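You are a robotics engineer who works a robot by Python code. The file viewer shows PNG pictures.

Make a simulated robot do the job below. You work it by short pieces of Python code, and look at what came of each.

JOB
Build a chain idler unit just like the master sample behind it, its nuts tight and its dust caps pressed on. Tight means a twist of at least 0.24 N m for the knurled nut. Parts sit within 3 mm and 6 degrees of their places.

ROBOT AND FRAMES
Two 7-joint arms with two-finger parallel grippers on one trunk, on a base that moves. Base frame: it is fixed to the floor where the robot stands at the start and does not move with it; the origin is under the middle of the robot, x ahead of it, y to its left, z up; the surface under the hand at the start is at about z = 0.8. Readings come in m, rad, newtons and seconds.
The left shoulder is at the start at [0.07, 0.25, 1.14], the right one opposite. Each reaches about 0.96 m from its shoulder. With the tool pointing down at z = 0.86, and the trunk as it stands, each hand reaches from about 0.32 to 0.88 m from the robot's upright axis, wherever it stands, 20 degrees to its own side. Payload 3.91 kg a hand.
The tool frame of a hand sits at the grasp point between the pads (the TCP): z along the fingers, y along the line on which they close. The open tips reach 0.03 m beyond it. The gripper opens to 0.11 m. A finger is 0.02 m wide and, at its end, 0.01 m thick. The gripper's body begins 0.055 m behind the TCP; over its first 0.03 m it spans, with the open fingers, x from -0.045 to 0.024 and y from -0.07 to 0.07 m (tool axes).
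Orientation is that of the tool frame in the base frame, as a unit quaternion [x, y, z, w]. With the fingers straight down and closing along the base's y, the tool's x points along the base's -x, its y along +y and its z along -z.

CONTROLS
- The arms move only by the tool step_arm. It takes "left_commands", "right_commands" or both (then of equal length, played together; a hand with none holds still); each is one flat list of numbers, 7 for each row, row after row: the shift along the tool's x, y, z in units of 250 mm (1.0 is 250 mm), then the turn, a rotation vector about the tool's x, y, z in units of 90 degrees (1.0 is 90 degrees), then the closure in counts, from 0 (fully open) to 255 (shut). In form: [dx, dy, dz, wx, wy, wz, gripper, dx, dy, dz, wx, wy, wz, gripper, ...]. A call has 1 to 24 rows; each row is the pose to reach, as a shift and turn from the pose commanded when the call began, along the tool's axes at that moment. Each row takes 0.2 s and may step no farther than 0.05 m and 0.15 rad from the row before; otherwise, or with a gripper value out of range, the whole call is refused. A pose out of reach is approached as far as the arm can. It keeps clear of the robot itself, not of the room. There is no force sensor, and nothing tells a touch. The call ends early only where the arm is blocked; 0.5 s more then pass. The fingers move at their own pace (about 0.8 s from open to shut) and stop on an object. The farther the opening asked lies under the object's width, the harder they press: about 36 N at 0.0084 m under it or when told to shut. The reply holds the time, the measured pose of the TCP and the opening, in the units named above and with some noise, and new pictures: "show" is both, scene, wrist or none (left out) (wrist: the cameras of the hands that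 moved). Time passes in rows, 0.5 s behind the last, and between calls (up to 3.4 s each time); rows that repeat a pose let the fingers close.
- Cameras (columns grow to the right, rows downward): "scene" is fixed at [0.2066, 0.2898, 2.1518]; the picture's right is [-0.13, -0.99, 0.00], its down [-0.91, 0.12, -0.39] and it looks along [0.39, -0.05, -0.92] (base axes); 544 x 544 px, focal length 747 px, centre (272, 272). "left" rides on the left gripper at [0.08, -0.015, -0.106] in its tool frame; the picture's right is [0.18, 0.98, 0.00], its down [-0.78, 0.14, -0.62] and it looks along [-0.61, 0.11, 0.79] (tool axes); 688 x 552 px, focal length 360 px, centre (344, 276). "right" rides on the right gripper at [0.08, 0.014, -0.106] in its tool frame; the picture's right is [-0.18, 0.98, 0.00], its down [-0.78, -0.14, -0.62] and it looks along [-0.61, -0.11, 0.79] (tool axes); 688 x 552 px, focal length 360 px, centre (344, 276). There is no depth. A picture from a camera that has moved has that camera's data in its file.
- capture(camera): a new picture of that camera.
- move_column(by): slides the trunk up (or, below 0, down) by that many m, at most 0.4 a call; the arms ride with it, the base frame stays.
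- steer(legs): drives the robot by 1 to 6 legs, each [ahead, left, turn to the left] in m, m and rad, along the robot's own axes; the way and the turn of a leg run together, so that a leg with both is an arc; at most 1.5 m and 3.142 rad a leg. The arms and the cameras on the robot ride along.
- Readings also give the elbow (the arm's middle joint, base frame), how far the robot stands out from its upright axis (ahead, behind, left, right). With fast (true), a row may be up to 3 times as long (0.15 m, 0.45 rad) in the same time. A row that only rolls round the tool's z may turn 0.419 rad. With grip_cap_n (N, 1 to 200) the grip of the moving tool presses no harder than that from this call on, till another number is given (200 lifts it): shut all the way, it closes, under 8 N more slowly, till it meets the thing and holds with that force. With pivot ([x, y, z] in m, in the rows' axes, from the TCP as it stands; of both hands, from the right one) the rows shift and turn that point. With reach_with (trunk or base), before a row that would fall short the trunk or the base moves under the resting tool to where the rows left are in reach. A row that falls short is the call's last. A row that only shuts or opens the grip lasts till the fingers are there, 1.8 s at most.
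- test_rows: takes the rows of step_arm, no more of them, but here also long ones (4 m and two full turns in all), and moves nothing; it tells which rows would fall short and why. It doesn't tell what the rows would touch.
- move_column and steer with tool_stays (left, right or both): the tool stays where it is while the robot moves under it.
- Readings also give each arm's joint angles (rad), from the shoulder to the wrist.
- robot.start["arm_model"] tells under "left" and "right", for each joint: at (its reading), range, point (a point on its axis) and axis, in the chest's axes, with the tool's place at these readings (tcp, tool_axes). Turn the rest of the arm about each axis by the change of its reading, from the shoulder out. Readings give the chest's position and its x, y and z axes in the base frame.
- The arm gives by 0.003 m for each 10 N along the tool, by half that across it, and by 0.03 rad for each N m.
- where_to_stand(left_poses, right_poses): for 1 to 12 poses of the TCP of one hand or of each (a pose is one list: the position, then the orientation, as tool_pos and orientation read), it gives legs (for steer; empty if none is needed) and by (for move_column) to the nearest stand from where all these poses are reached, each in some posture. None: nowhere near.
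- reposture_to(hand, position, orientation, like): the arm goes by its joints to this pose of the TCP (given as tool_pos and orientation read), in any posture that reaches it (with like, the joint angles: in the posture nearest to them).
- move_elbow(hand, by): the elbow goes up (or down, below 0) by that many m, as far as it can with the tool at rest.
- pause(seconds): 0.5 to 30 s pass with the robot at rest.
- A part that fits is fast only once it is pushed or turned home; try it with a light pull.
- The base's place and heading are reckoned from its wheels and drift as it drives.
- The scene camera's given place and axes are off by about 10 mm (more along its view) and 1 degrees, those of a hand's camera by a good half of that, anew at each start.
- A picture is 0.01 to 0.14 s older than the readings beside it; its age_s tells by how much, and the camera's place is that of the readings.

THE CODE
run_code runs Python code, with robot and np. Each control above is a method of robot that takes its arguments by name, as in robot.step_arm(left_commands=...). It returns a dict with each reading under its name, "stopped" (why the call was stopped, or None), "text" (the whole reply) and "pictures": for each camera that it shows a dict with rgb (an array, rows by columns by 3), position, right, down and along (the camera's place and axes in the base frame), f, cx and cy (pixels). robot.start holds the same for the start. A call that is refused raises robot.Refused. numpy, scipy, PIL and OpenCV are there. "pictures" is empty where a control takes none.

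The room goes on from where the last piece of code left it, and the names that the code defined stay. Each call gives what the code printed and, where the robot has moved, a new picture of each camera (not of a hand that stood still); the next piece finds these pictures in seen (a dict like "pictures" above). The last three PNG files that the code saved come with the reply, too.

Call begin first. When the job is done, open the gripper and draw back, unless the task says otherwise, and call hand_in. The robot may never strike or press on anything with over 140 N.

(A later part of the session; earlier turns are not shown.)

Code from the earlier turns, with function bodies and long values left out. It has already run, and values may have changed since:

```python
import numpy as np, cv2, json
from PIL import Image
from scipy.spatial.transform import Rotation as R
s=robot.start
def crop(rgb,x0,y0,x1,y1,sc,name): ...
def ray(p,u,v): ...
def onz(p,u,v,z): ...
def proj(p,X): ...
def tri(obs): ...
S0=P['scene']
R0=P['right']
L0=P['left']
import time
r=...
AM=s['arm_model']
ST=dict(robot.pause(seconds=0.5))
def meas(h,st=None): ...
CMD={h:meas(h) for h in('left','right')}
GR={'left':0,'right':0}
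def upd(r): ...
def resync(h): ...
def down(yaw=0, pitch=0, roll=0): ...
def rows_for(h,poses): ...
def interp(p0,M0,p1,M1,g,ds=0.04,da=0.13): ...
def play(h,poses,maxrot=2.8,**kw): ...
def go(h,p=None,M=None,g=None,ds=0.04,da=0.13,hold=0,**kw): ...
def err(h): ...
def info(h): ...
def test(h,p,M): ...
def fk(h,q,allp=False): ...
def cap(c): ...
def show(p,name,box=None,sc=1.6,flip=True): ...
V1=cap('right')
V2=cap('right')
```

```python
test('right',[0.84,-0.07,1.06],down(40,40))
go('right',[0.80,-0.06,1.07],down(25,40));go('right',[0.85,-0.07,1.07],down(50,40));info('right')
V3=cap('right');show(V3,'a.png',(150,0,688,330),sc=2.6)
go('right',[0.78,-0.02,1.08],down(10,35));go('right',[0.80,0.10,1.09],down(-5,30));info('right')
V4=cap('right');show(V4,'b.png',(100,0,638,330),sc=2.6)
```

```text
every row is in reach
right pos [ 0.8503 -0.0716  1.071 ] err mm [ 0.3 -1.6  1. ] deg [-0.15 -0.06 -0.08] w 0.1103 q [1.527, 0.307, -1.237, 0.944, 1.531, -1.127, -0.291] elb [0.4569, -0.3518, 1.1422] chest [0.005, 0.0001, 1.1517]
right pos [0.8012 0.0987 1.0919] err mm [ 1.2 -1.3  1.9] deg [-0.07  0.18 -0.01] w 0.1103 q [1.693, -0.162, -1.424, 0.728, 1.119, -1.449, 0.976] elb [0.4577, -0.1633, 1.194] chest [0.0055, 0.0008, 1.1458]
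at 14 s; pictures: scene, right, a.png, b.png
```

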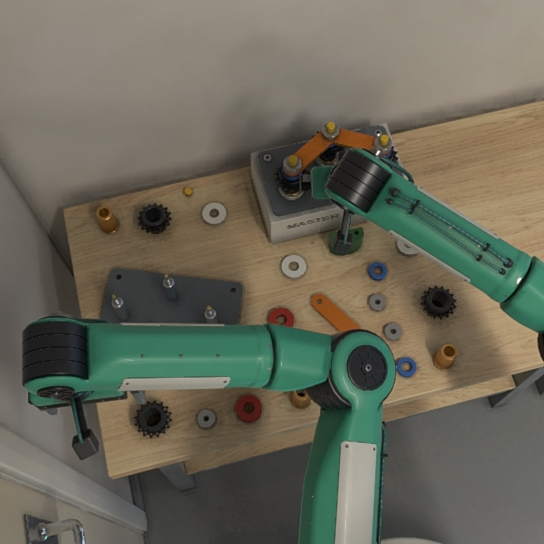

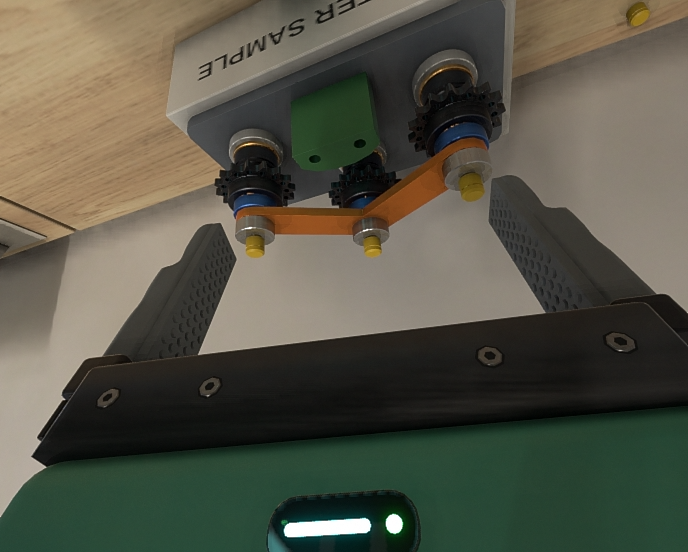

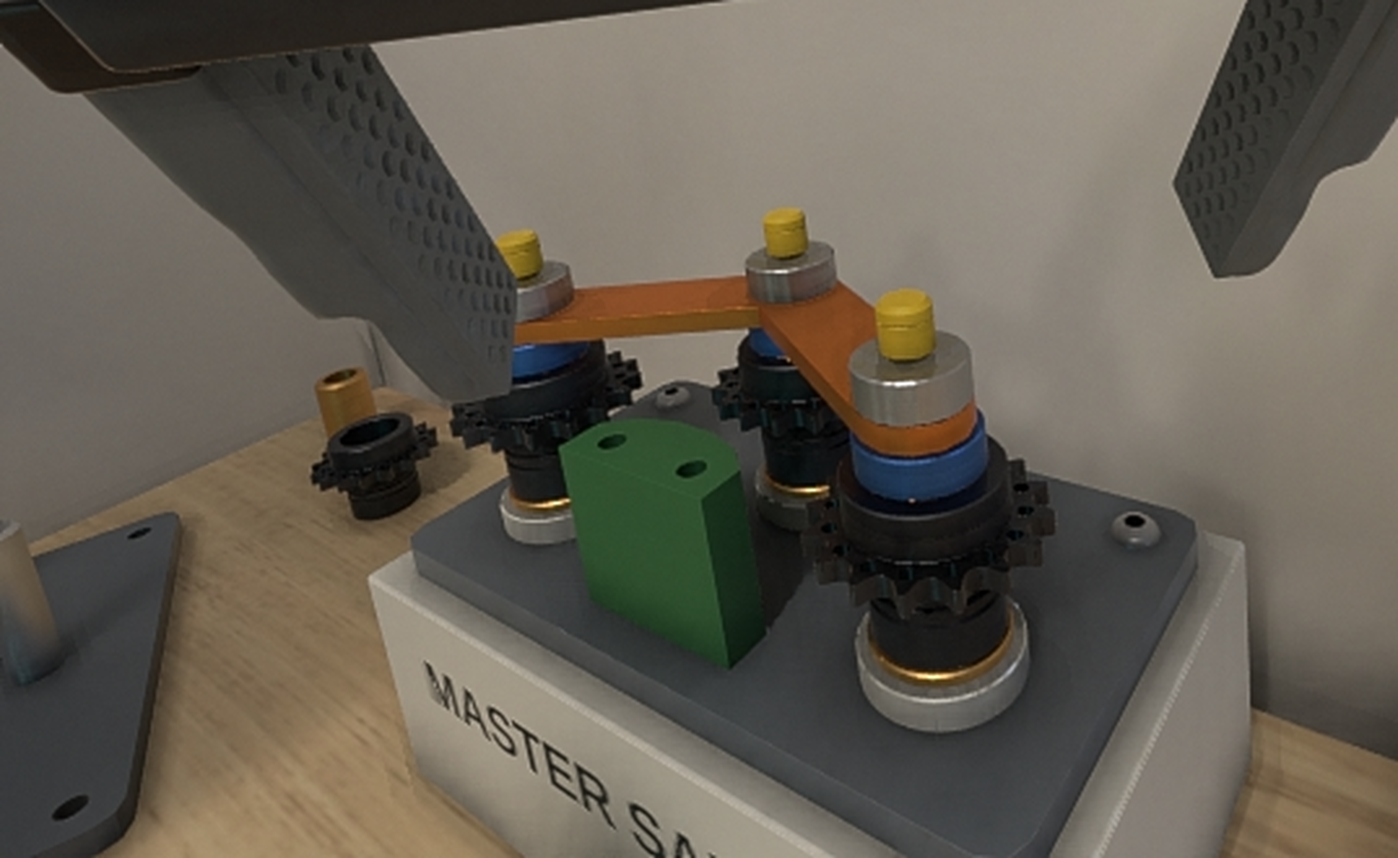

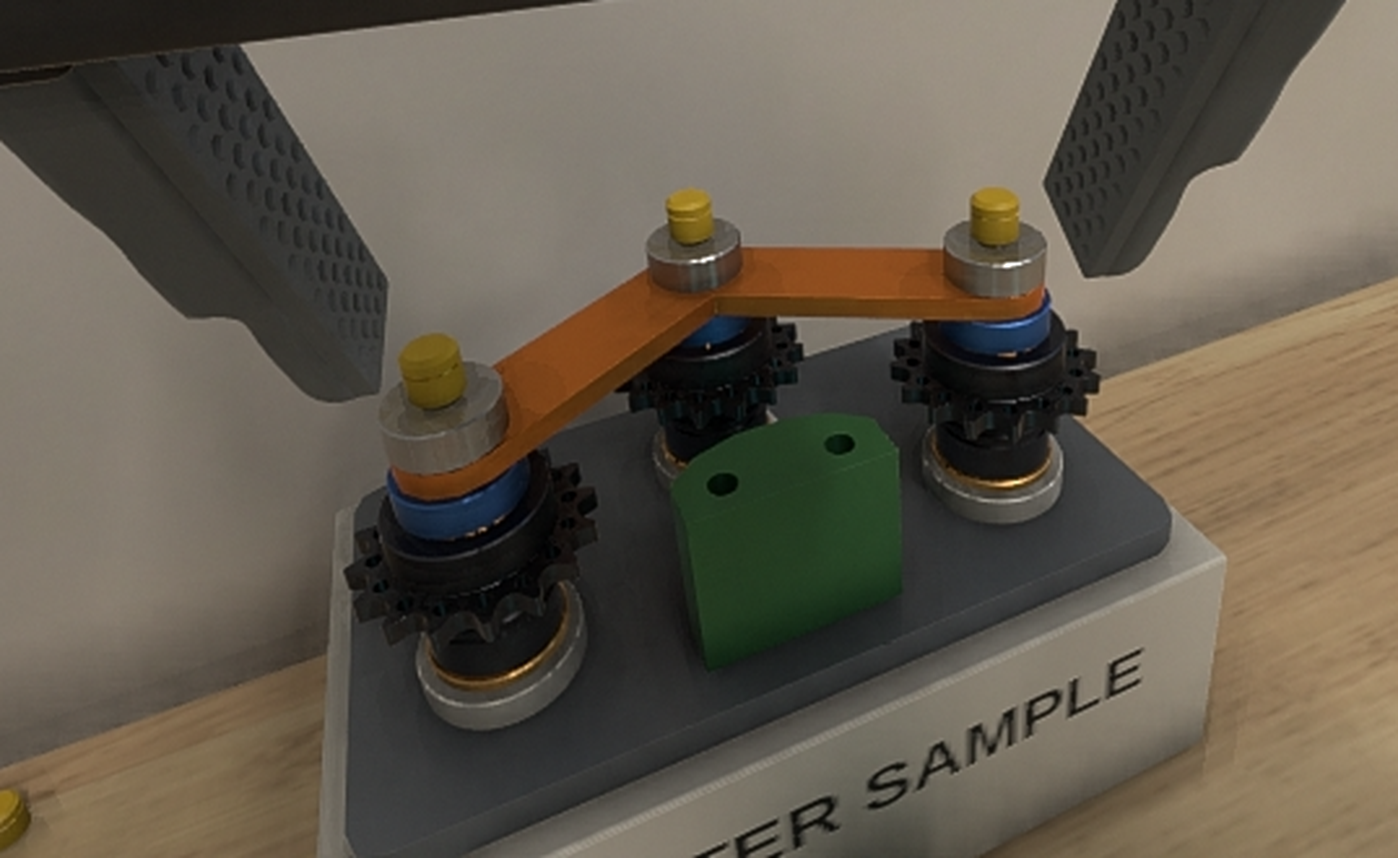

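```python
def look(h,p,M,settle=0.5):
    ok=go(h,p,M)
    upd(robot.pause(seconds=settle))
    v=cap(h);v['h']=h
    e=err(h);print(ok,np.array(ST[h+'_tool_pos']),e[0].round(1),e[1].round(2),ST[h+'_joint angles'],ST[h+'_elbow'])
    return v
CR=[]
go('right',[0.72,0.0,1.06],down(0,20))
for p,a in [([0.68,-0.03,1.0],(0,0,0)),([0.72,-0.03,0.95],(0,0,0)),([0.66,0.0,0.95],(30,10,0)),([0.68,0.04,0.97],(70,0,0)),([0.66,0.06,0.95],(100,-15,0)),([0.64,0.02,0.95],(60,10,20)),([0.62,-0.02,0.94],(20,15,-15)),([0.66,-0.04,0.95],(-30,10,0)),([0.66,-0.06,0.97],(-60,0,10)),([0.62,-0.02,0.93],(0,25,15)),([0.72,0.0,0.92],(10,0,0))]:
    CR.append(look('right',p,down(*a)))
def sheet(vs,name,cols=3,box=(0,0,688,360),sc=0.75,flip=True):
    ims=[Image.fromarray(v['rgb'] if isinstance(v,dict) else v).crop(box) for v in vs]
    w,h=int(ims[0].width*sc),int(ims[0].height*sc);rows=(len(ims)+cols-1)//cols
    o=Image.new('RGB',(w*cols,h*rows))
    for i,im in enumerate(ims):
        im=im.resize((w,h),Image.LANCZOS);o.paste(im.rotate(180) if flip else im,((i%cols)*w,(i//cols)*h))
    o.save(name)
sheet(CR,'a.png')
```

```text
True [ 0.6776 -0.0314  1.0024] [-2.4 -1.4  2.4] [-0.23  0.11 -0.  ] [1.546, 0.248, -1.382, 1.267, 1.489, -1.74, 1.011] [0.4619, -0.3291, 1.1357]
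True [ 0.7176 -0.0305  0.9537] [-2.4 -0.5  3.7] [-0.23  0.11  0.11] [1.503, 0.187, -1.426, 1.089, 1.445, -1.658, 0.892] [0.4651, -0.3061, 1.12]
True [0.6584 0.0012 0.9518] [-1.6  1.2  1.8] [-0.1  -0.23 -0.24] [1.497, 0.29, -1.452, 1.457, 1.377, -1.518, 0.639] [0.459, -0.3437, 1.1077]
True [0.679  0.0407 0.9722] [-1.   0.7  2.2] [-0.32  0.06 -0.2 ] [1.567, 0.094, -1.477, 1.136, 1.525, -1.656, -0.178] [0.4699, -0.2658, 1.1354]
True [0.6592 0.0622 0.9506] [-0.8  2.2  0.6] [-0.16 -0.19 -0.15] [1.59, -0.037, -1.593, 1.091, 1.44, -1.773, -0.63] [0.47, -0.2152, 1.1406]
True [0.6394 0.0186 0.9517] [-0.6 -1.4  1.7] [-0.12  0.03  0.06] [1.414, 0.262, -1.323, 1.285, 1.717, -1.571, -0.065] [0.4547, -0.333, 1.0769]
True [ 0.6187 -0.0211  0.9414] [-1.3 -1.1  1.4] [-0.24  0.07 -0.04] [1.543, 0.3, -1.58, 1.665, 1.18, -1.648, 1.04] [0.4579, -0.3502, 1.1287]
True [ 0.6583 -0.0397  0.9515] [-1.7  0.3  1.5] [-0.21 -0.16 -0.03] [1.466, 0.305, -1.414, 1.466, 1.276, -1.7, 1.649] [0.4576, -0.3508, 1.1021]
True [ 0.6584 -0.0608  0.9712] [-1.6 -0.8  1.2] [-0.27 -0.15 -0.16] [1.419, 0.407, -1.288, 1.541, 1.319, -1.639, 2.133] [0.4417, -0.3908, 1.0853]
True [ 0.6191 -0.0193  0.9324] [-0.9  0.7  2.4] [-0.02 -0.4  -0.09] [1.379, 0.492, -1.438, 1.831, 1.056, -1.286, 1.3] [0.426, -0.4209, 1.0726]
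True [0.7174 0.0006 0.9231] [-2.6  0.6  3.1] [ 0.02 -0.23 -0.13] [1.48, 0.12, -1.461, 1.035, 1.435, -1.606, 0.737] [0.4651, -0.2788, 1.1059]
at 39 s; pictures: scene, right, a.png
```

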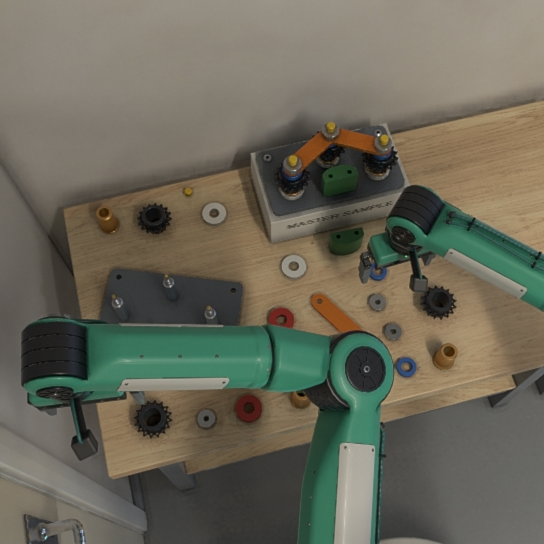

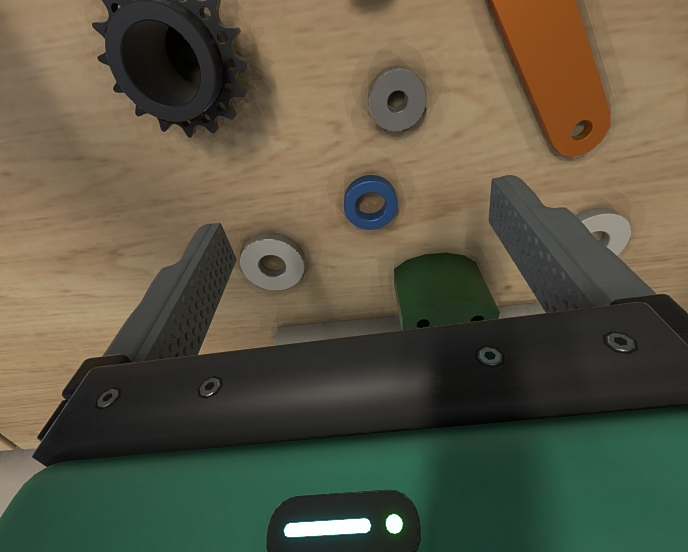

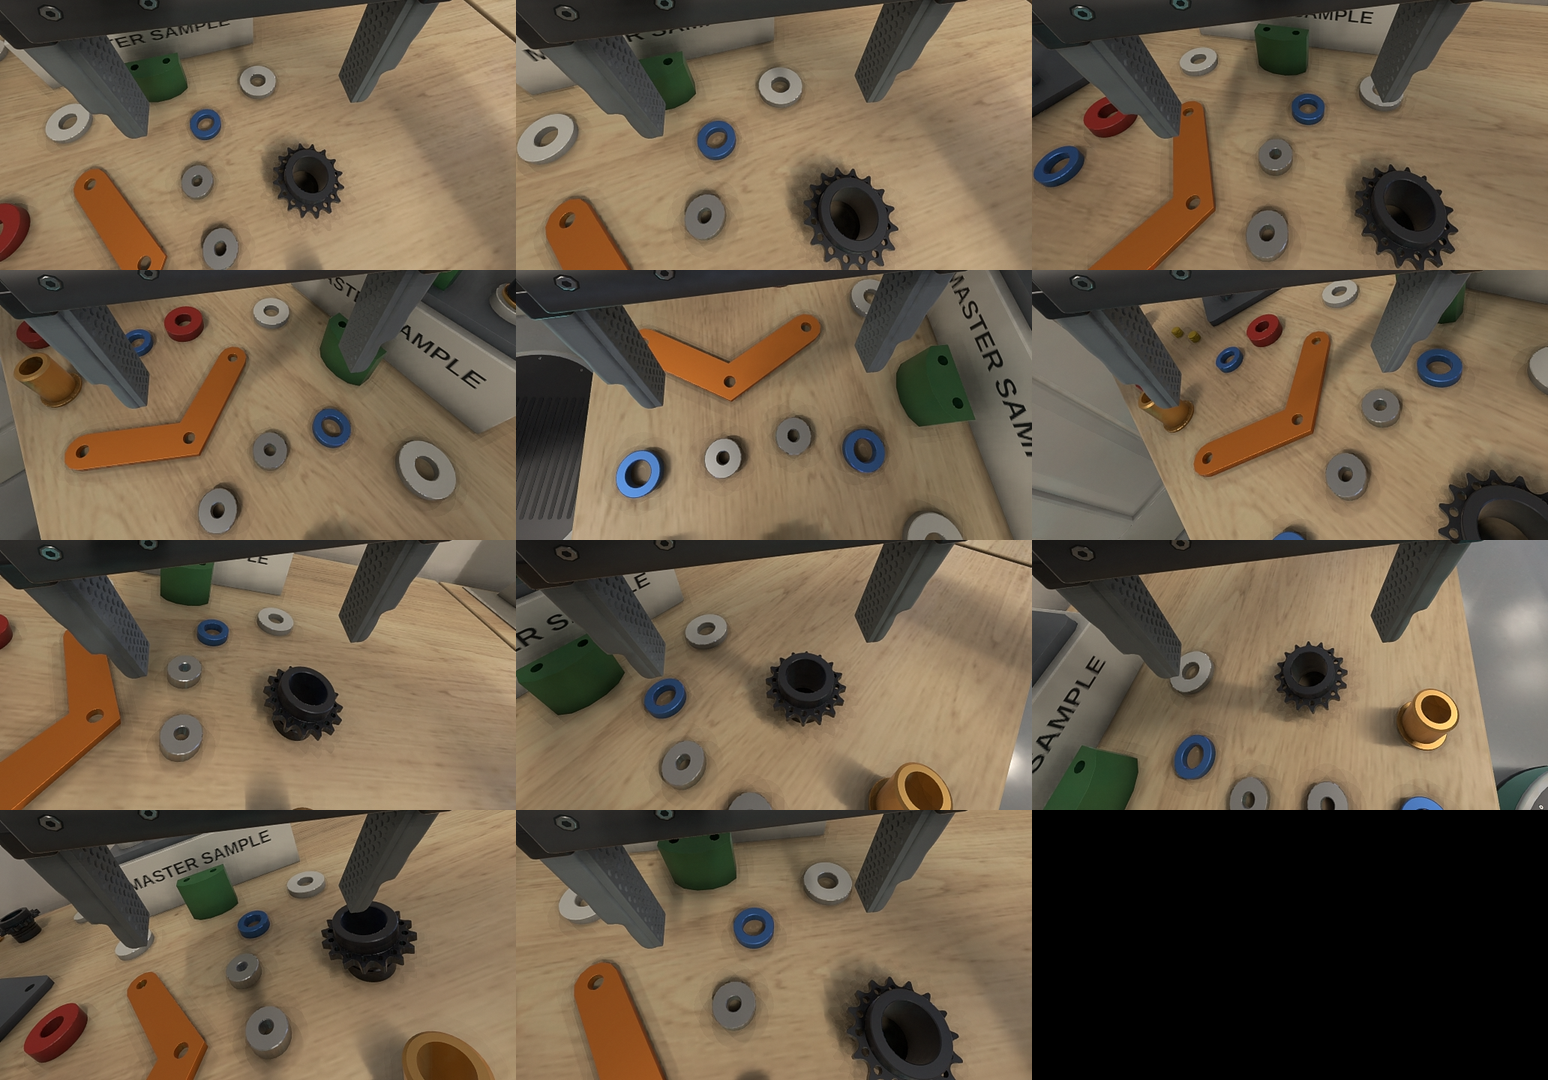

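```python
from scipy.optimize import least_squares
from scipy import ndimage as ndi
def orth(M):
    U,_,Vt=np.linalg.svd(M);return U@Vt
def nomcam(v): return np.array(v['position'],float),orth(np.array([v['right'],v['down'],v['along']],float).T)
def mount(vs,h):
    ps=[];Ms=[]
    for v in vs:
        p,M=meas(h,v['st']);c,C=nomcam(v);ps.append(M.T@(c-p));Ms.append(M.T@C)
    return np.mean(ps,0),orth(np.mean(Ms,0)),np.std(ps,0)
MT={};MT['right']=mount(CR,'right');print(MT['right'])
CAL={'right':np.zeros(8),'left':np.zeros(8),'scene':np.zeros(8)}
def cam(v,cal=None):
    cal=CAL[v['h']] if cal is None else cal
    c,C=nomcam(v);return c+C@cal[:3],C@R.from_rotvec(cal[3:6]).as_matrix(),v['f']*(1+cal[6]),cal[7]
def pj(v,X,cal=None):
    c,C,f,k=cam(v,cal);q=(np.asarray(X,float)-c)@C;n=q[...,:2]/q[...,2:3]
    n=n*(1+k*(n**2).sum(-1,keepdims=True))
    return n*f+[v['cx']-0.5,v['cy']-0.5]
def rays(v,uv,cal=None):
    c,C,f,k=cam(v,cal);m=(np.asarray(uv,float)-[v['cx']-0.5,v['cy']-0.5])/f;n=m
    for _ in range(4): n=m/(1+k*(n**2).sum(-1,keepdims=True))
    d=np.concatenate([n,np.ones(n.shape[:-1]+(1,))],-1)@C.T
    return c,d/np.linalg.norm(d,axis=-1,keepdims=True)
def bp(v,uv,z,cal=None):
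    c,d=rays(v,uv,cal);return c+d*((z-c[2])/d[...,2])[...,None]
def tr(obs):
    A=np.zeros((3,3));b=np.zeros(3)
    for v,u,w in obs:
        o,d=rays(v,[u,w]);M=np.eye(3)-np.outer(d,d);A+=M;b+=M@o
    X=np.linalg.solve(A,b);return X,np.array([pj(v,X)-[u,w] for v,u,w in obs]).round(1).tolist()
GM={}
m=np.ones((552,688),np.uint8);cv2.fillPoly(m,[np.array([(0,470),(55,370),(95,340),(150,260),(205,215),(228,215),(243,258),(205,348),(535,305),(483,220),(485,170),(530,168),(580,205),(650,285),(688,290),(688,552),(0,552)])],0);GM['right']=m
m=np.ones((552,688),np.uint8);cv2.fillPoly(m,[np.array([(0,360),(45,300),(100,255),(150,212),(195,178),(228,183),(228,230),(185,310),(485,350),(450,270),(468,228),(495,230),(540,280),(610,370),(688,480),(688,552),(0,552)])],0);GM['left']=m
def ortho(v,x0,x1,y0,y1,z,res=0.0005,img=None):
    # rows: x falling, columns: y falling (as seen from the robot)
    xs=np.arange(x1,x0,-res);ys=np.arange(y1,y0,-res);X,Y=np.meshgrid(xs,ys,indexing='ij')
    Pw=np.stack([X,Y,np.full_like(X,z)],-1);uv=pj(v,Pw).astype(np.float32)
    c,C,_,_=cam(v);uv[((Pw-c)@C)[...,2]<0.02]=-100
    return cv2.remap(v['rgb'] if img is None else img,uv[...,0],uv[...,1],cv2.INTER_CUBIC if img is None else cv2.INTER_NEAREST),Pw
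def woodmask(v):
    hsv=cv2.cvtColor(cv2.GaussianBlur(v['rgb'],(0,0),1),cv2.COLOR_RGB2HSV)
    m=((hsv[...,0]>=10)&(hsv[...,0]<=22)&(hsv[...,1]>55)&(hsv[...,1]<140)&(hsv[...,2]>60)).astype(np.uint8)
    if v['h'] in GM: m=m*GM[v['h']]
    m[:3]=0;m[-3:]=0;m[:,:3]=0;m[:,-3:]=0
    return cv2.erode(m,np.ones((7,7),np.uint8))
def matches(vs,box,z,sr=16,hw=24,res=0.0005,thr=0.6):
    O=[]
    for v in vs:
        o,Pw=ortho(v,*box,z,res);m,_=ortho(v,*box,z,res,img=woodmask(v))
        g=np.log(o.astype(np.float32).sum(-1)+10);mf=m.astype(np.float32)
        hp=(cv2.GaussianBlur(g,(0,0),1.2)-cv2.GaussianBlur(g*mf,(0,0),4)/(cv2.GaussianBlur(mf,(0,0),4)+1e-3))*mf
        dist=np.linalg.norm(Pw-cam(v)[0],axis=-1)
        O.append((hp,ndi.uniform_filter(mf,2*hw+1)*(dist<0.42)))
    out=[]
    for i in range(len(vs)):
        for j in range(i+1,len(vs)):
            for a in range(hw+sr,Pw.shape[0]-hw-sr-1,32):
                for b in range(hw+sr,Pw.shape[1]-hw-sr-1,32):
                    if O[i][1][a,b]<0.97 or O[j][1][a,b]<0.97: continue
                    c=cv2.matchTemplate(O[j][0][a-hw-sr:a+hw+sr+1,b-hw-sr:b+hw+sr+1],O[i][0][a-hw:a+hw+1,b-hw:b+hw+1],cv2.TM_CCOEFF_NORMED)
                    y,x=np.unravel_index(c.argmax(),c.shape)
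                    if c[y,x]<thr or min(y,x)==0 or max(y,x)==2*sr: continue
                    gy=(c[y+1,x]-c[y-1,x])/2;gx=(c[y,x+1]-c[y,x-1])/2
                    H=np.array([[c[y+1,x]+c[y-1,x]-2*c[y,x],(c[y+1,x+1]+c[y-1,x-1]-c[y+1,x-1]-c[y-1,x+1])/4],[0,c[y,x+1]+c[y,x-1]-2*c[y,x]]]);H[1,0]=H[0,1]
                    if np.linalg.eigvalsh(H).max()>-0.004: continue
                    d=-np.linalg.solve(H,[gy,gx])
                    if np.abs(d).max()>1.5: continue
                    Q=Pw[a,b]-np.array([y-sr+d[0],x-sr+d[1],0])*res
                    out.append(np.r_[i,j,pj(vs[i],Pw[a,b]),pj(vs[j],Q)])
    return np.array(out)
def calib(vs,Mx,h,z0,free=range(11),ctr=(0.7,0.0)):
    x0=np.r_[CAL[h],z0,0,0];free=list(free);I=Mx[:,0].astype(int);J=Mx[:,1].astype(int)
    def hit(v,uv,x):
        c,d=rays(v,uv,x[:8]);n=np.array([-x[9],-x[10],1]);t=(n@(np.array([*ctr,x[8]])-c))/(d@n);return (c+d*t[:,None])[:,:2]
    def f(y):
        x=x0.copy();x[free]=y;A=np.zeros((len(Mx),2));B=A.copy()
        for k,v in enumerate(vs):
            A[I==k]=hit(v,Mx[I==k,2:4],x);B[J==k]=hit(v,Mx[J==k,4:6],x)
        return (A-B).ravel()*1000
    r=least_squares(f,x0[free],loss='cauchy',f_scale=0.3,x_scale=1e-3);x=x0.copy();x[free]=r.x
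    print(len(Mx),'median res mm',np.median(np.abs(r.fun)).round(3),'t mm',(x[:3]*1000).round(2),'r deg',np.degrees(x[3:6]).round(3),'f,k',x[6:8],'plane',x[8:])
    return x,r.fun.reshape(-1,2)
t0=time.time()
z=0.8
for it,sr in enumerate((24,8,4)):
    Mx=matches(CR,(0.5,0.9,-0.28,0.25),z,sr=sr)
    x,res=calib(CR,Mx,'right',z,free=[0,1,2,3,4,5,8]);CAL['right']=x[:8];z=x[8]
calib(CR,Mx,'right',z);calib(CR,Mx,'right',z,free=[0,1,2,3,4,5,8,9,10]);print(time.time()-t0)
```

```text
(array([ 0.0796,  0.0152, -0.1069]), array([[-0.1783, -0.7759, -0.6051],
       [ 0.984 , -0.1405, -0.1098],
       [ 0.0002, -0.615 ,  0.7885]]), array([0.0007, 0.0008, 0.0004]))
3749 median res mm 0.521 t mm [-5.38  1.81  6.64] r deg [-0.023 -0.173  0.297] f,k [0. 0.] plane [0.7981 0.     0.    ]
3980 median res mm 0.519 t mm [-5.28  1.72  6.71] r deg [-0.025 -0.199  0.297] f,k [0. 0.] plane [0.7979 0.     0.    ]
3615 median res mm 0.472 t mm [-5.35  1.59  6.99] r deg [-0.016 -0.194  0.315] f,k [0. 0.] plane [0.7978 0.     0.    ]
3615 median res mm 0.41 t mm [-5.02  1.7   6.92] r deg [ 0.01  -0.269  0.343] f,k [-0.0001  0.0028] plane [ 0.798  -0.0018  0.0069]
3615 median res mm 0.416 t mm [-5.11  1.7   7.19] r deg [ 0.009 -0.252  0.347] f,k [0. 0.] plane [ 0.798  -0.0018  0.0072]
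16.026811361312866
at 39 s; pictures: none, as the robot has not moved
```

```python
def perview(vs,Mx,h,z0,sp=1.0,sa=0.1,ctr=(0.7,0.0),tilt=False):
    n=len(vs);I=Mx[:,0].astype(int);J=Mx[:,1].astype(int)
    def hit(v,uv,g,d6):
        c,d=rays(v,uv,np.r_[g[:6],0,0]);c=c+d6[:3];d=d@R.from_rotvec(d6[3:]).as_matrix().T
        nn=np.array([-g[7],-g[8],1]);t=(nn@(np.array([*ctr,g[6]])-c))/(d@nn);return (c+d*t[:,None])[:,:2]
    def f(x):
        g=x[:9];D=x[9:].reshape(n,6);A=np.zeros((len(Mx),2));B=A.copy()
        for k,v in enumerate(vs):
            A[I==k]=hit(v,Mx[I==k,2:4],g,D[k]);B[J==k]=hit(v,Mx[J==k,4:6],g,D[k])
        e=(A-B).ravel()*1000/0.3;e=np.sign(e)*np.sqrt(np.log1p(e*e))
        return np.r_[e,(D[:,:3]*1000/sp).ravel(),(np.degrees(D[:,3:])/sa).ravel(),g[7:9]/(0.01 if tilt else 1e-4)]
    r=least_squares(f,np.r_[CAL[h][:6],z0,0,0,np.zeros(6*n)],x_scale=1e-3,max_nfev=40)
    e=r.fun[:2*len(Mx)];print('res',np.median(np.sqrt(np.expm1(e*e)))*0.3,r.x[:3]*1000,np.degrees(r.x[3:6]),r.x[6:9])
    return r.x[:9],r.x[9:].reshape(n,6)
Mx=matches(CR,(0.5,0.9,-0.28,0.25),0.798,sr=8)
g,D=perview(CR,Mx,'right',0.798,sp=1,sa=0.2)
cm=[([0.68,-0.03,1.0],(0,0,0)),([0.72,-0.03,0.95],(0,0,0)),([0.66,0.0,0.95],(30,10,0)),([0.68,0.04,0.97],(70,0,0)),([0.66,0.06,0.95],(100,-15,0)),([0.64,0.02,0.95],(60,10,20)),([0.62,-0.02,0.94],(20,15,-15)),([0.66,-0.04,0.95],(-30,10,0)),([0.66,-0.06,0.97],(-60,0,10)),([0.62,-0.02,0.93],(0,25,15)),([0.72,0.0,0.92],(10,0,0))]
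np.set_printoptions(precision=2)
for v,d,(pc,a) in zip(CR,D,cm):
    p,M=meas('right',v['st']);c,C=nomcam(v);Mc=C@MT['right'][1].T;pc2=c-Mc@MT['right'][0]
    Mt=R.from_rotvec(d[3:]).as_matrix()@Mc;pt=c+d[:3]-Mt@MT['right'][0]
    pf,Mf=fk('right',v['st']['right_joint angles']);Ch=orth(np.array(v['st']['chest axes']).T);pf=Ch@pf+v['st']['chest position']
    print('true-cam',(pt-pc2)*1000,np.degrees(d[3:]),'true-tool',(pt-p)*1000,np.degrees(R.from_matrix(Mt@M.T).as_rotvec()),'true-cmd',(pt-pc)*1000,np.degrees(R.from_matrix(Mt@down(*a).T).as_rotvec()),'true-fk',(pt-pf)*1000)
np.set_printoptions(precision=4)
```

```text
res 0.045543971703192195 [-4.1422 -5.0515 18.738 ] [-0.0885 -0.3674  0.138 ] [0.8049 0.     0.    ]
true-cam [ 0.07  1.3  -3.39] [ 0.03  0.01 -0.07] true-tool [ 0.76  1.91 -3.75] [-0.   -0.05 -0.04] true-cmd [-1.64  0.51 -1.35] [-0.23  0.06 -0.04] true-fk [ 4.98  1.54 -7.07]
true-cam [-1.65  0.63  0.26] [ 0.01  0.02 -0.09] true-tool [-2.77  0.62  0.55] [-0.01 -0.08 -0.13] true-cmd [-5.17  0.12  4.25] [-0.24  0.04 -0.02] true-fk [ 0.93  0.67 -4.73]
true-cam [0.03 0.63 0.17] [-0.06  0.   -0.05] true-tool [-0.01 -0.16  0.8 ] [-0.01  0.01  0.01] true-cmd [-1.61  1.04  2.6 ] [-0.12 -0.22 -0.24] true-fk [ 5.24 -0.04 -2.14]
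true-cam [-1.85 -1.13 -2.26] [-0.09  0.04  0.01] true-tool [-1.66 -1.35 -2.35] [0.09 0.09 0.01] true-cmd [-2.66 -0.65 -0.15] [-0.23  0.14 -0.2 ] true-fk [ 3.01 -0.83 -3.12]
true-cam [-2.13 -0.88 -0.79] [-0.14  0.23 -0.02] true-tool [-1.3  -0.35 -0.81] [-0.24  0.32 -0.05] true-cmd [-2.1   1.85 -0.21] [-0.4   0.13 -0.2 ] true-fk [ 3.02 -0.47 -3.2 ]
true-cam [ 4.   -2.11  0.08] [ 0.16 -0.15 -0.01] true-tool [ 3.6  -0.45  0.01] [ 0.03 -0.2   0.02] true-cmd [ 3.   -1.85  1.71] [-0.08 -0.17  0.07] true-fk [ 7.08 -0.76 -3.48]
true-cam [2.69 2.06 1.97] [-0.11  0.02  0.06] true-tool [2.85 3.26 1.56] [-0.12 -0.02 -0.02] true-cmd [1.55 2.16 2.96] [-0.37  0.05 -0.06] true-fk [ 6.26  3.76 -1.53]
true-cam [0.29 0.56 1.07] [-0.04  0.02 -0.05] true-tool [0.09 0.26 0.75] [0.   0.11 0.02] true-cmd [-1.61  0.56  2.25] [-0.21 -0.05 -0.01] true-fk [ 4.48  2.49 -3.  ]
true-cam [-1.84  0.31 -0.7 ] [ 0.04 -0.05 -0.03] true-tool [-2.27  0.14 -0.66] [ 0.02 -0.09  0.06] true-cmd [-3.87 -0.66  0.54] [-0.26 -0.24 -0.1 ] true-fk [ 2.44  1.29 -4.95]
true-cam [ 2.61 -0.97  1.78] [-0.16 -0.13 -0.04] true-tool [ 1.94 -1.59  1.37] [-0.11 -0.04 -0.06] true-cmd [ 1.04 -0.89  3.77] [-0.13 -0.44 -0.15] true-fk [ 4.57 -1.99 -1.55]
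true-cam [-2.53 -1.22  1.95] [ 0.05  0.03 -0.02] true-tool [-2.85 -0.8   2.36] [-0.09  0.02 -0.08] true-cmd [-5.45 -0.2   5.46] [-0.07 -0.21 -0.21] true-fk [ 0.05 -1.97 -1.7 ]
at 39 s; pictures: none, as the robot has not moved
```

```python
def perview(vs,Mx,h,z0,sp=1.0,sa=0.1,ctr=(0.7,0.0),tilt=False,fk_=False):
    n=len(vs);I=Mx[:,0].astype(int);J=Mx[:,1].astype(int)
    NC=[nomcam(v) for v in vs];pp=np.array([343.5,275.5])
    def f(x):
        g=x[:11];D=x[11:].reshape(n,6);Rg=R.from_rotvec(g[3:6]).as_matrix();RD=R.from_rotvec(D[:,3:]).as_matrix()
        cs=np.array([c+C@g[:3] for c,C in NC])+D[:,:3];Cs=RD@np.array([C for c,C in NC])@Rg;F=360*(1+g[9])
        m=(Mx[:,2:4]-pp)/F;nn=m
        for _ in range(3): nn=m/(1+g[10]*(nn**2).sum(1,keepdims=True))
        d=np.einsum('nij,nj->ni',Cs[I],np.c_[nn,np.ones(len(nn))]);N=np.array([-g[7],-g[8],1])
        X=cs[I]+d*(((np.array([*ctr,g[6]])-cs[I])@N)/(d@N))[:,None]
        q=np.einsum('nij,ni->nj',Cs[J],X-cs[J]);u=q[:,:2]/q[:,2:];u=u*(1+g[10]*(u**2).sum(1,keepdims=True))*F+pp
        e=(u-Mx[:,4:6]).ravel()/0.3;e=np.sign(e)*np.sqrt(np.log1p(e*e))
        return np.r_[e,(D[:,:3]*1000/sp).ravel(),(np.degrees(D[:,3:])/sa).ravel(),g[7:9]/(0.01 if tilt else 1e-4),g[9:11]/(0.02 if fk_ else 1e-5)]
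    r=least_squares(f,np.r_[CAL[h][:6],z0,0,0,0,0,np.zeros(6*n)],x_scale=1e-3,max_nfev=40)
    e=r.fun[:2*len(Mx)];print('res px',np.median(np.sqrt(np.expm1(e*e)))*0.3,r.x[:3]*1000,np.degrees(r.x[3:6]),r.x[6:11])
    return r.x[:11],r.x[11:].reshape(n,6)
perview(CR,Mx,'right',0.798,sp=0.7,sa=0.1,tilt=True,fk_=True)
g,D=perview(CR,Mx,'right',0.798,sp=0.7,sa=0.1)
def report(vs,D,cm,h):
  np.set_printoptions(precision=2);T=[]
  for v,d,(pc,a) in zip(vs,D,cm):
    p,M=meas(h,v['st']);c,C=nomcam(v);Mc=C@MT[h][1].T;pc2=c-Mc@MT[h][0]
    Mt=R.from_rotvec(d[3:]).as_matrix()@Mc;pt=c+d[:3]-Mt@MT[h][0]
    pf,Mf=fk(h,v['st'][h+'_joint angles']);Ch=orth(np.array(v['st']['chest axes']).T);pf=Ch@pf+v['st']['chest position']
    print('true-cam',(pt-pc2)*1000,np.degrees(d[3:]),'true-tool',(pt-p)*1000,np.degrees(R.from_matrix(Mt@M.T).as_rotvec()),'true-cmd',(pt-pc)*1000,np.degrees(R.from_matrix(Mt@down(*a).T).as_rotvec()),'true-fk',(pt-pf)*1000)
    T.append(np.r_[pt-pc2,pt-p,pt-pc,pt-pf]*1000)
  print(np.std(T,0));np.set_printoptions(precision=4)
report(CR,D,cm,'right')
```

```text
res px 0.07543310257076996 [-4.5471  1.8877  6.2535] [-0.0671 -0.0707 -0.1827] [ 0.7996 -0.0014  0.0004 -0.001  -0.0008]
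res px 0.07512933664749256 [-4.5404  1.8432  6.2234] [-0.0859 -0.0901 -0.1898] [ 0.7997 -0.      0.      0.     -0.    ]
true-cam [-0.29  0.38  0.26] [-0.01 -0.04 -0.06] true-tool [ 0.4   0.99 -0.09] [-0.04 -0.09 -0.03] true-cmd [-2.   -0.41  2.31] [-0.27  0.02 -0.03] true-fk [ 4.62  0.62 -3.41]
true-cam [ 0.99 -0.05  0.36] [-0.02 -0.02 -0.07] true-tool [-0.13 -0.05  0.65] [-0.05 -0.11 -0.12] true-cmd [-2.53 -0.55  4.35] [-0.27  0.   -0.  ] true-fk [ 3.57  0.   -4.63]
true-cam [-0.63  0.79 -0.46] [-0.02  0.   -0.03] true-tool [-0.66 -0.01  0.18] [0.02 0.01 0.02] true-cmd [-2.26  1.19  1.98] [-0.08 -0.22 -0.22] true-fk [ 4.58  0.12 -2.76]
true-cam [-0.58 -0.11 -0.92] [-0.1  -0.02  0.02] true-tool [-0.39 -0.33 -1.01] [0.08 0.03 0.02] true-cmd [-1.39  0.37  1.19] [-0.24  0.08 -0.18] true-fk [ 4.28  0.19 -1.78]
true-cam [-0.41 -0.12  0.1 ] [-0.11  0.04  0.03] true-tool [0.42 0.4  0.08] [-0.2   0.13 -0.  ] true-cmd [-0.38  2.6   0.68] [-0.36 -0.06 -0.16] true-fk [ 4.74  0.28 -2.31]
true-cam [ 0.63 -0.68 -0.19] [ 0.06 -0.06  0.04] true-tool [ 0.23  0.99 -0.26] [-0.07 -0.12  0.06] true-cmd [-0.37 -0.41  1.44] [-0.19 -0.09  0.12] true-fk [ 3.71  0.68 -3.75]
true-cam [ 0.25 -0.71  0.59] [-0.   -0.07  0.09] true-tool [0.42 0.49 0.19] [-0.01 -0.1   0.01] true-cmd [-0.88 -0.61  1.59] [-0.26 -0.04 -0.03] true-fk [ 3.83  0.99 -2.9 ]
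true-cam [ 0.17 -0.11  0.39] [-0.01 -0.03 -0.03] true-tool [-0.02 -0.41  0.07] [0.03 0.06 0.03] true-cmd [-1.72 -0.11  1.57] [-0.18 -0.1  -0.  ] true-fk [ 4.36  1.81 -3.68]
true-cam [-0.66  0.35  0.81] [ 0.09 -0.03 -0.01] true-tool [-1.08  0.18  0.84] [ 0.06 -0.07  0.08] true-cmd [-2.68 -0.62  2.04] [-0.21 -0.22 -0.08] true-fk [ 3.63  1.32 -3.45]
true-cam [ 0.8   0.16 -0.5 ] [-0.01 -0.02  0.01] true-tool [ 0.13 -0.46 -0.91] [ 0.03  0.07 -0.01] true-cmd [-0.77  0.24  1.49] [ 0.02 -0.33 -0.09] true-fk [ 2.76 -0.86 -3.82]
true-cam [-0.08 -0.17 -0.31] [ 0.03 -0.   -0.01] true-tool [-0.39  0.25  0.09] [-0.11 -0.02 -0.07] true-cmd [-2.99  0.85  3.19] [-0.09 -0.25 -0.2 ] true-fk [ 2.51 -0.92 -3.96]
[0.57 0.42 0.5  0.47 0.48 0.53 0.9  0.95 0.97 0.71 0.79 0.77]
at 39 s; pictures: none, as the robot has not moved
```

```python
CAL['right']=np.r_[g[:6],0,0];ZT=0.7997
def cam(v,cal=None):
    if cal is None and 'pose' in v: return v['pose'][0],v['pose'][1],v['f'],0.
    cal=CAL[v['h']] if cal is None else cal
    c,C=nomcam(v);return c+C@cal[:3],C@R.from_rotvec(cal[3:6]).as_matrix(),v['f']*(1+cal[6]),cal[7]
def setpose(vs,D):
    for v,d in zip(vs,D):
        v.pop('pose',None);c,C,_,_=cam(v);v['pose']=(c+d[:3],R.from_rotvec(d[3:]).as_matrix()@C)
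setpose(CR,D)
for v in (V1,V2,V3,V4,R0): v['h']='right'
L0['h']='left';S0['h']='scene'
for z in (0,0.08): print(z,onz(S0,131,478,z),onz(S0,139,520,z),onz(S0,146,530,z))
print('shelf',[onz(S0,187,473,z) for z in (0.15,0.3,0.5)],[onz(S0,514,388,z) for z in (0.15,0.3,0.5)])
print('base',[onz(S0,410,538,z) for z in (0.1,0.2,0.3,0.4)])
print('floorcorner',tri([(S0,146,530),(L0,387,8)]))
print('handle',[onz(S0,80,525,z) for z in (0.95,1.0,1.05)])
show(V3,'a.png',(380,60,688,330),sc=4)
show(S0,'b.png',(0,330,280,544),sc=4,flip=False)
show(CR[4],'c.png',sc=2)
```

```text
0 [0.5372 0.6455 0.    ] [0.4223 0.6298 0.    ] [0.3939 0.6124 0.    ]
0.08 [0.5249 0.6323 0.08  ] [0.4143 0.6172 0.08  ] [0.3869 0.6004 0.08  ]
shelf [array([0.5083, 0.475 , 0.15  ]), array([0.4857, 0.4611, 0.3   ]), array([0.4556, 0.4426, 0.5   ])] [array([ 0.6208, -0.4288,  0.15  ]), array([ 0.5898, -0.375 ,  0.3   ]), array([ 0.5484, -0.3032,  0.5   ])]
base [array([ 0.2789, -0.0799,  0.1   ]), array([ 0.2754, -0.0619,  0.2   ]), array([ 0.2718, -0.0438,  0.3   ]), array([ 0.2683, -0.0258,  0.4   ])]
floorcorner (array([ 0.4068,  0.6275, -0.1243]), [array([ 1.2, -0.9]), array([ 1.3, -0.6])])
handle [array([0.3312, 0.5695, 0.95  ]), array([0.326 , 0.5579, 1.    ]), array([0.3209, 0.5462, 1.05  ])]
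at 39 s; pictures: a.png, b.png, c.png
```

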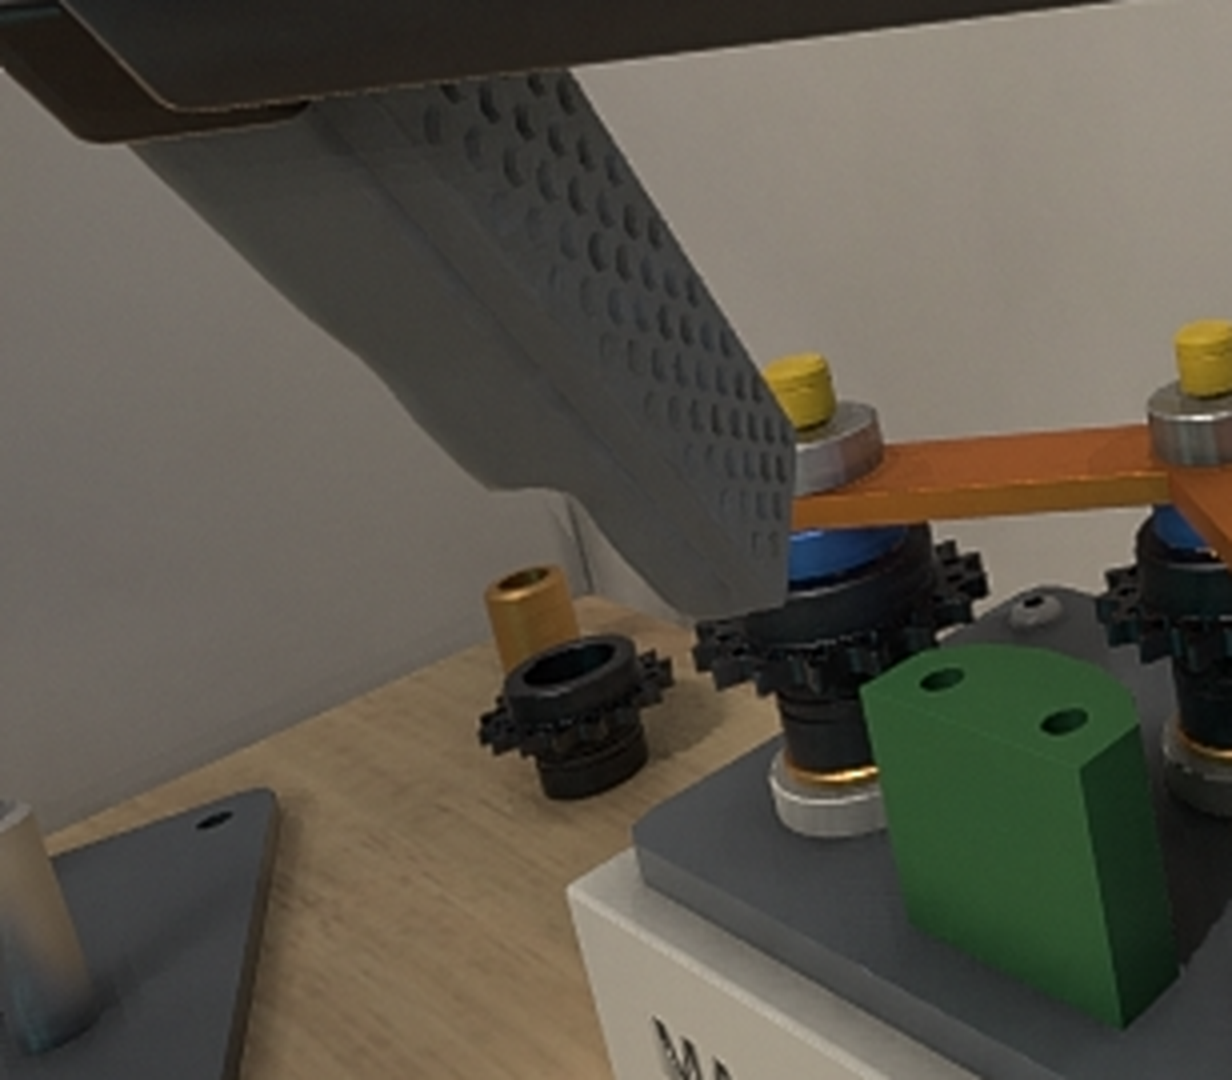

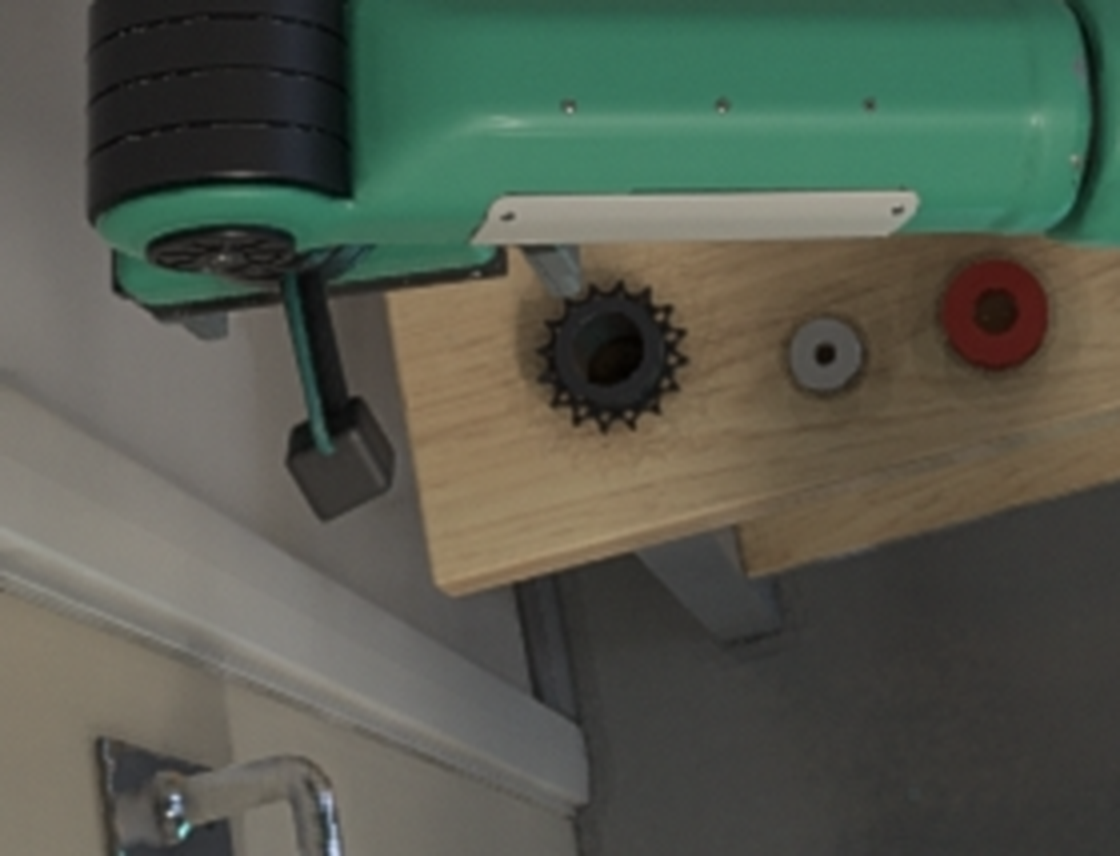

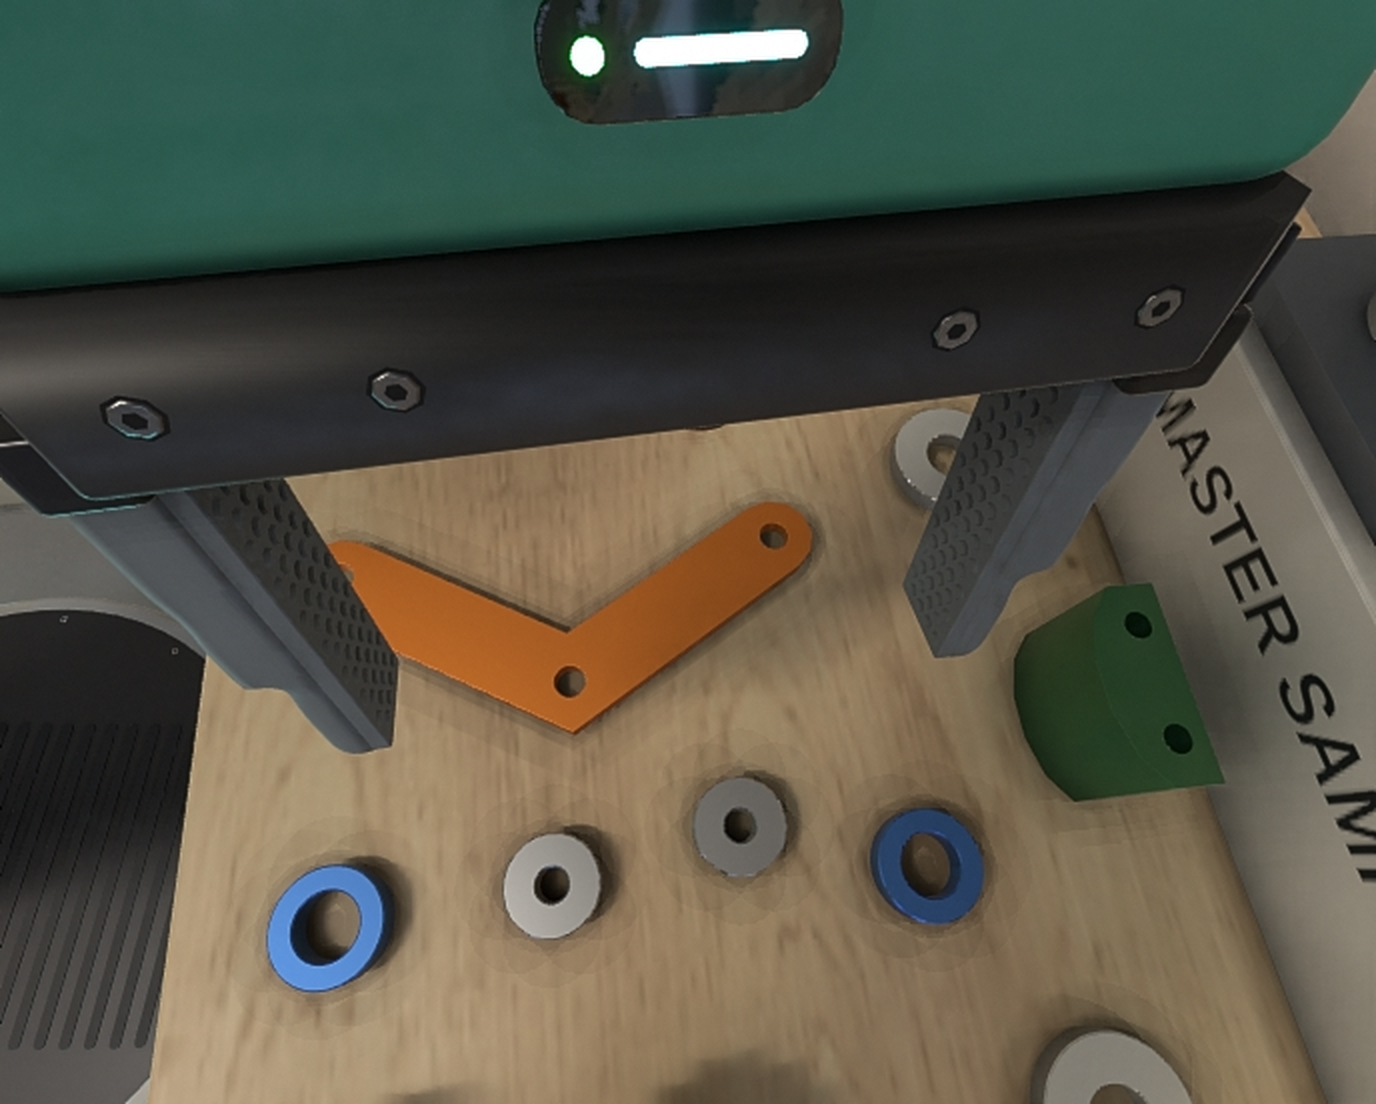

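```python
def samp(img,uv):
    return np.stack([ndi.map_coordinates(img[...,k],[uv[...,1],uv[...,0]],order=1,mode='nearest') for k in range(img.shape[-1])],-1)
def fimg(v):
    if 'fi' not in v: v['fi']=cv2.GaussianBlur(v['rgb'].astype(np.float32),(0,0),0.6)
    return v['fi']
def edges(v,X,Nn,w,mask=True,ming=3.0,pol=0):
    # X: 3D points, Nn: 3D in-surface normals; search +-w px along the image normal
    uv=pj(v,X);uv2=pj(v,X+Nn[0]*1e-4);t=pj(v,X+Nn[1]*1e-4)-uv;t/=np.linalg.norm(t,axis=1,keepdims=True)
    n=np.c_[t[:,1],-t[:,0]];n*=np.sign(((uv2-uv)*n).sum(1,keepdims=True))
    ss=np.arange(-w-1,w+1.01,0.25);Pp=uv[:,None]+n[:,None]*ss[None,:,None]
    I=sum(samp(fimg(v),Pp+t[:,None]*o) for o in(-1,0,1))/3
    G=ndi.gaussian_filter1d(I,2,axis=1,order=1)*4
    Gm=np.linalg.norm(G,axis=-1) if pol==0 else np.maximum(pol*G.sum(-1)/1.73,0)
    Gs=Gm*np.exp(-0.5*(ss/(1.2*w))**2);Gs[:,:4]=0;Gs[:,-4:]=0
    k=Gs.argmax(1).clip(1,len(ss)-2);ii=np.arange(len(k));a,b,c=Gm[ii,k-1],Gm[ii,k],Gm[ii,k+1]
    off=np.clip(0.5*(a-c)/np.minimum(a-2*b+c,-1e-6),-2,2);E=uv+n*(ss[k]+off*0.25)[:,None]
    H,W=v['rgb'].shape[:2]
    ok=(b>ming)&(k>4)&(k<len(ss)-5)&(E[:,0]>3)&(E[:,0]<W-4)&(E[:,1]>3)&(E[:,1]<H-4)
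    if mask is not False and v['h'] in GM:
        m=GM[v['h']] if mask is True else mask
        ok&=m[E[:,1].clip(0,H-1).astype(int),E[:,0].clip(0,W-1).astype(int)]>0
    return E,n,ok
def circ(c,r,n=72,a0=0,a1=2*np.pi):
    a=np.linspace(a0,a1,n,endpoint=False);e=np.c_[np.cos(a),np.sin(a),0*a];return np.array(c)+r*e,(e,np.c_[-np.sin(a),np.cos(a),0*a])
def fitring(vs,c,rs,fz=False,fr=False,ws=(5,3,1.5,1.5),mask=True,far=(),dz=None,quiet=False):
    # concentric circles; rs radii; far: indices of circles of which only the clean (silhouette) half is used: + outer far half, - near half
    x=np.r_[c,rs].astype(float);dz=dz or [0]*len(rs)
    free=[0,1]+([] if fz else [2])+([] if fr else list(range(3,3+len(rs))))
    for w in ws:
        O=[]
        for v in vs:
            for k in range(len(rs)):
                X,Nn=circ(x[:3]+[0,0,dz[k]],x[3+k]);E,n,ok=edges(v,X,Nn,w,mask)
                if k<len(far) and far[k]:
                    d=(x[:3]-cam(v)[0]);d[2]=0;d/=np.linalg.norm(d);ok&=(Nn[0]@d*far[k]>-0.15)
                if ok.sum()>5:O.append((v,k,Nn[0][ok],E[ok],n[ok]))
        def f(y):
            z=x.copy();z[free]=y
            return np.concatenate([((pj(v,z[:3]+[0,0,dz[k]]+z[3+k]*e)-E)*n).sum(1) for v,k,e,E,n in O])
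        r=least_squares(f,x[free],loss='cauchy',f_scale=max(0.3,w/5),x_scale=1e-3);x[free]=r.x
    if not quiet: print('c',x[:3].round(5),'h mm',round((x[2]-ZT)*1000,2),'dia mm',(x[3:]*2000).round(2),'n',len(r.fun),'med px',np.median(np.abs(r.fun)).round(2))
    return x
def overlay(v,curves,box=None,sc=4,flip=True,ctr=None,hw=60):
    if box is None:
        u=pj(v,ctr);box=(int(u[0]-hw),int(u[1]-hw),int(u[0]-hw)+2*hw,int(u[1]-hw)+2*hw)
    im=np.array(Image.fromarray(v['rgb']).crop(box).resize((int((box[2]-box[0])*sc),int((box[3]-box[1])*sc)),Image.LANCZOS))
    for i,X in enumerate(curves):
        col=[(255,0,255),(0,255,0),(0,255,255),(255,255,0),(255,60,0)][i%5]
        for u in (pj(v,np.atleast_2d(X))-box[:2]+0.5)*sc-0.5:
            if np.abs(u).max()<1e4: cv2.circle(im,(int(u[0]*16),int(u[1]*16)),14,col,-1,cv2.LINE_AA,4)
    return im[::-1,::-1] if flip else im
def grid(ims,name,cols=4):
    h=max(i.shape[0] for i in ims);w=max(i.shape[1] for i in ims);rows=(len(ims)+cols-1)//cols;o=np.zeros((rows*h,min(cols,len(ims))*w,3),np.uint8)
    for k,i in enumerate(ims): o[k//cols*h:k//cols*h+i.shape[0],k%cols*w:k%cols*w+i.shape[1]]=i
    Image.fromarray(o).save(name)
v=CR[10];PT={};ims=[]
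for n,uv,z,rs,far in [('w3',(272,261),.808,(.0225,.009),(1,-1)),('blue1',(371,204),.808,(.017,.009),(1,-1)),('nut1',(397,101),.812,(.015,.005),(1,-1)),('spr2',(164,60),.85,(.021,.014),(0,0))]:
    c=bp(v,uv,z);print(n,c);x=fitring([v],c,rs,fz=True,ws=(8,5,3))
    x=fitring([CR[1],CR[10],CR[0]],x[:3],x[3:],ws=(8,5,3));x=fitring(CR,x[:3],x[3:],far=far);PT[n]=x
    ims+=[overlay(CR[k],[circ(x[:3],r,36)[0] for r in x[3:]],ctr=x[:3],sc=3) for k in (10,2,6,8)]
grid(ims,'a.png')
```

```text
w3 [ 0.7989 -0.0578  0.808 ]
c [ 0.8031 -0.0585  0.808 ] h mm 8.3 dia mm [47.92 20.66] n 137 med px 0.1
c [ 0.8022 -0.0582  0.8093] h mm 9.59 dia mm [47.6  20.56] n 425 med px 0.1
c [ 0.8021 -0.0582  0.8095] h mm 9.81 dia mm [47.3  20.58] n 649 med px 0.08
blue1 [0.7522 0.0144 0.808 ]
c [0.7512 0.014  0.808 ] h mm 8.3 dia mm [38.82 16.47] n 144 med px 0.7
c [0.7526 0.0141 0.8053] h mm 5.61 dia mm [39.04 16.87] n 432 med px 0.65
c [0.7525 0.0138 0.8103] h mm 10.64 dia mm [35.63 20.59] n 858 med px 0.15
nut1 [0.6881 0.0258 0.812 ]
c [0.688  0.0258 0.812 ] h mm 12.3 dia mm [31.61 10.96] n 144 med px 0.22
c [0.6883 0.026  0.811 ] h mm 11.29 dia mm [31.64 11.03] n 430 med px 0.21
c [0.6885 0.026  0.8114] h mm 11.7 dia mm [30.87 11.45] n 840 med px 0.15
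spr2 [ 0.6631 -0.0793  0.85  ]
c [ 0.6653 -0.0813  0.85  ] h mm 50.3 dia mm [44.63 32.83] n 132 med px 0.29
c [ 0.6656 -0.0827  0.8468] h mm 47.07 dia mm [45.68 33.12] n 414 med px 0.39
c [ 0.6655 -0.0824  0.847 ] h mm 47.27 dia mm [45.91 32.46] n 1115 med px 0.28
at 39 s; pictures: a.png
```

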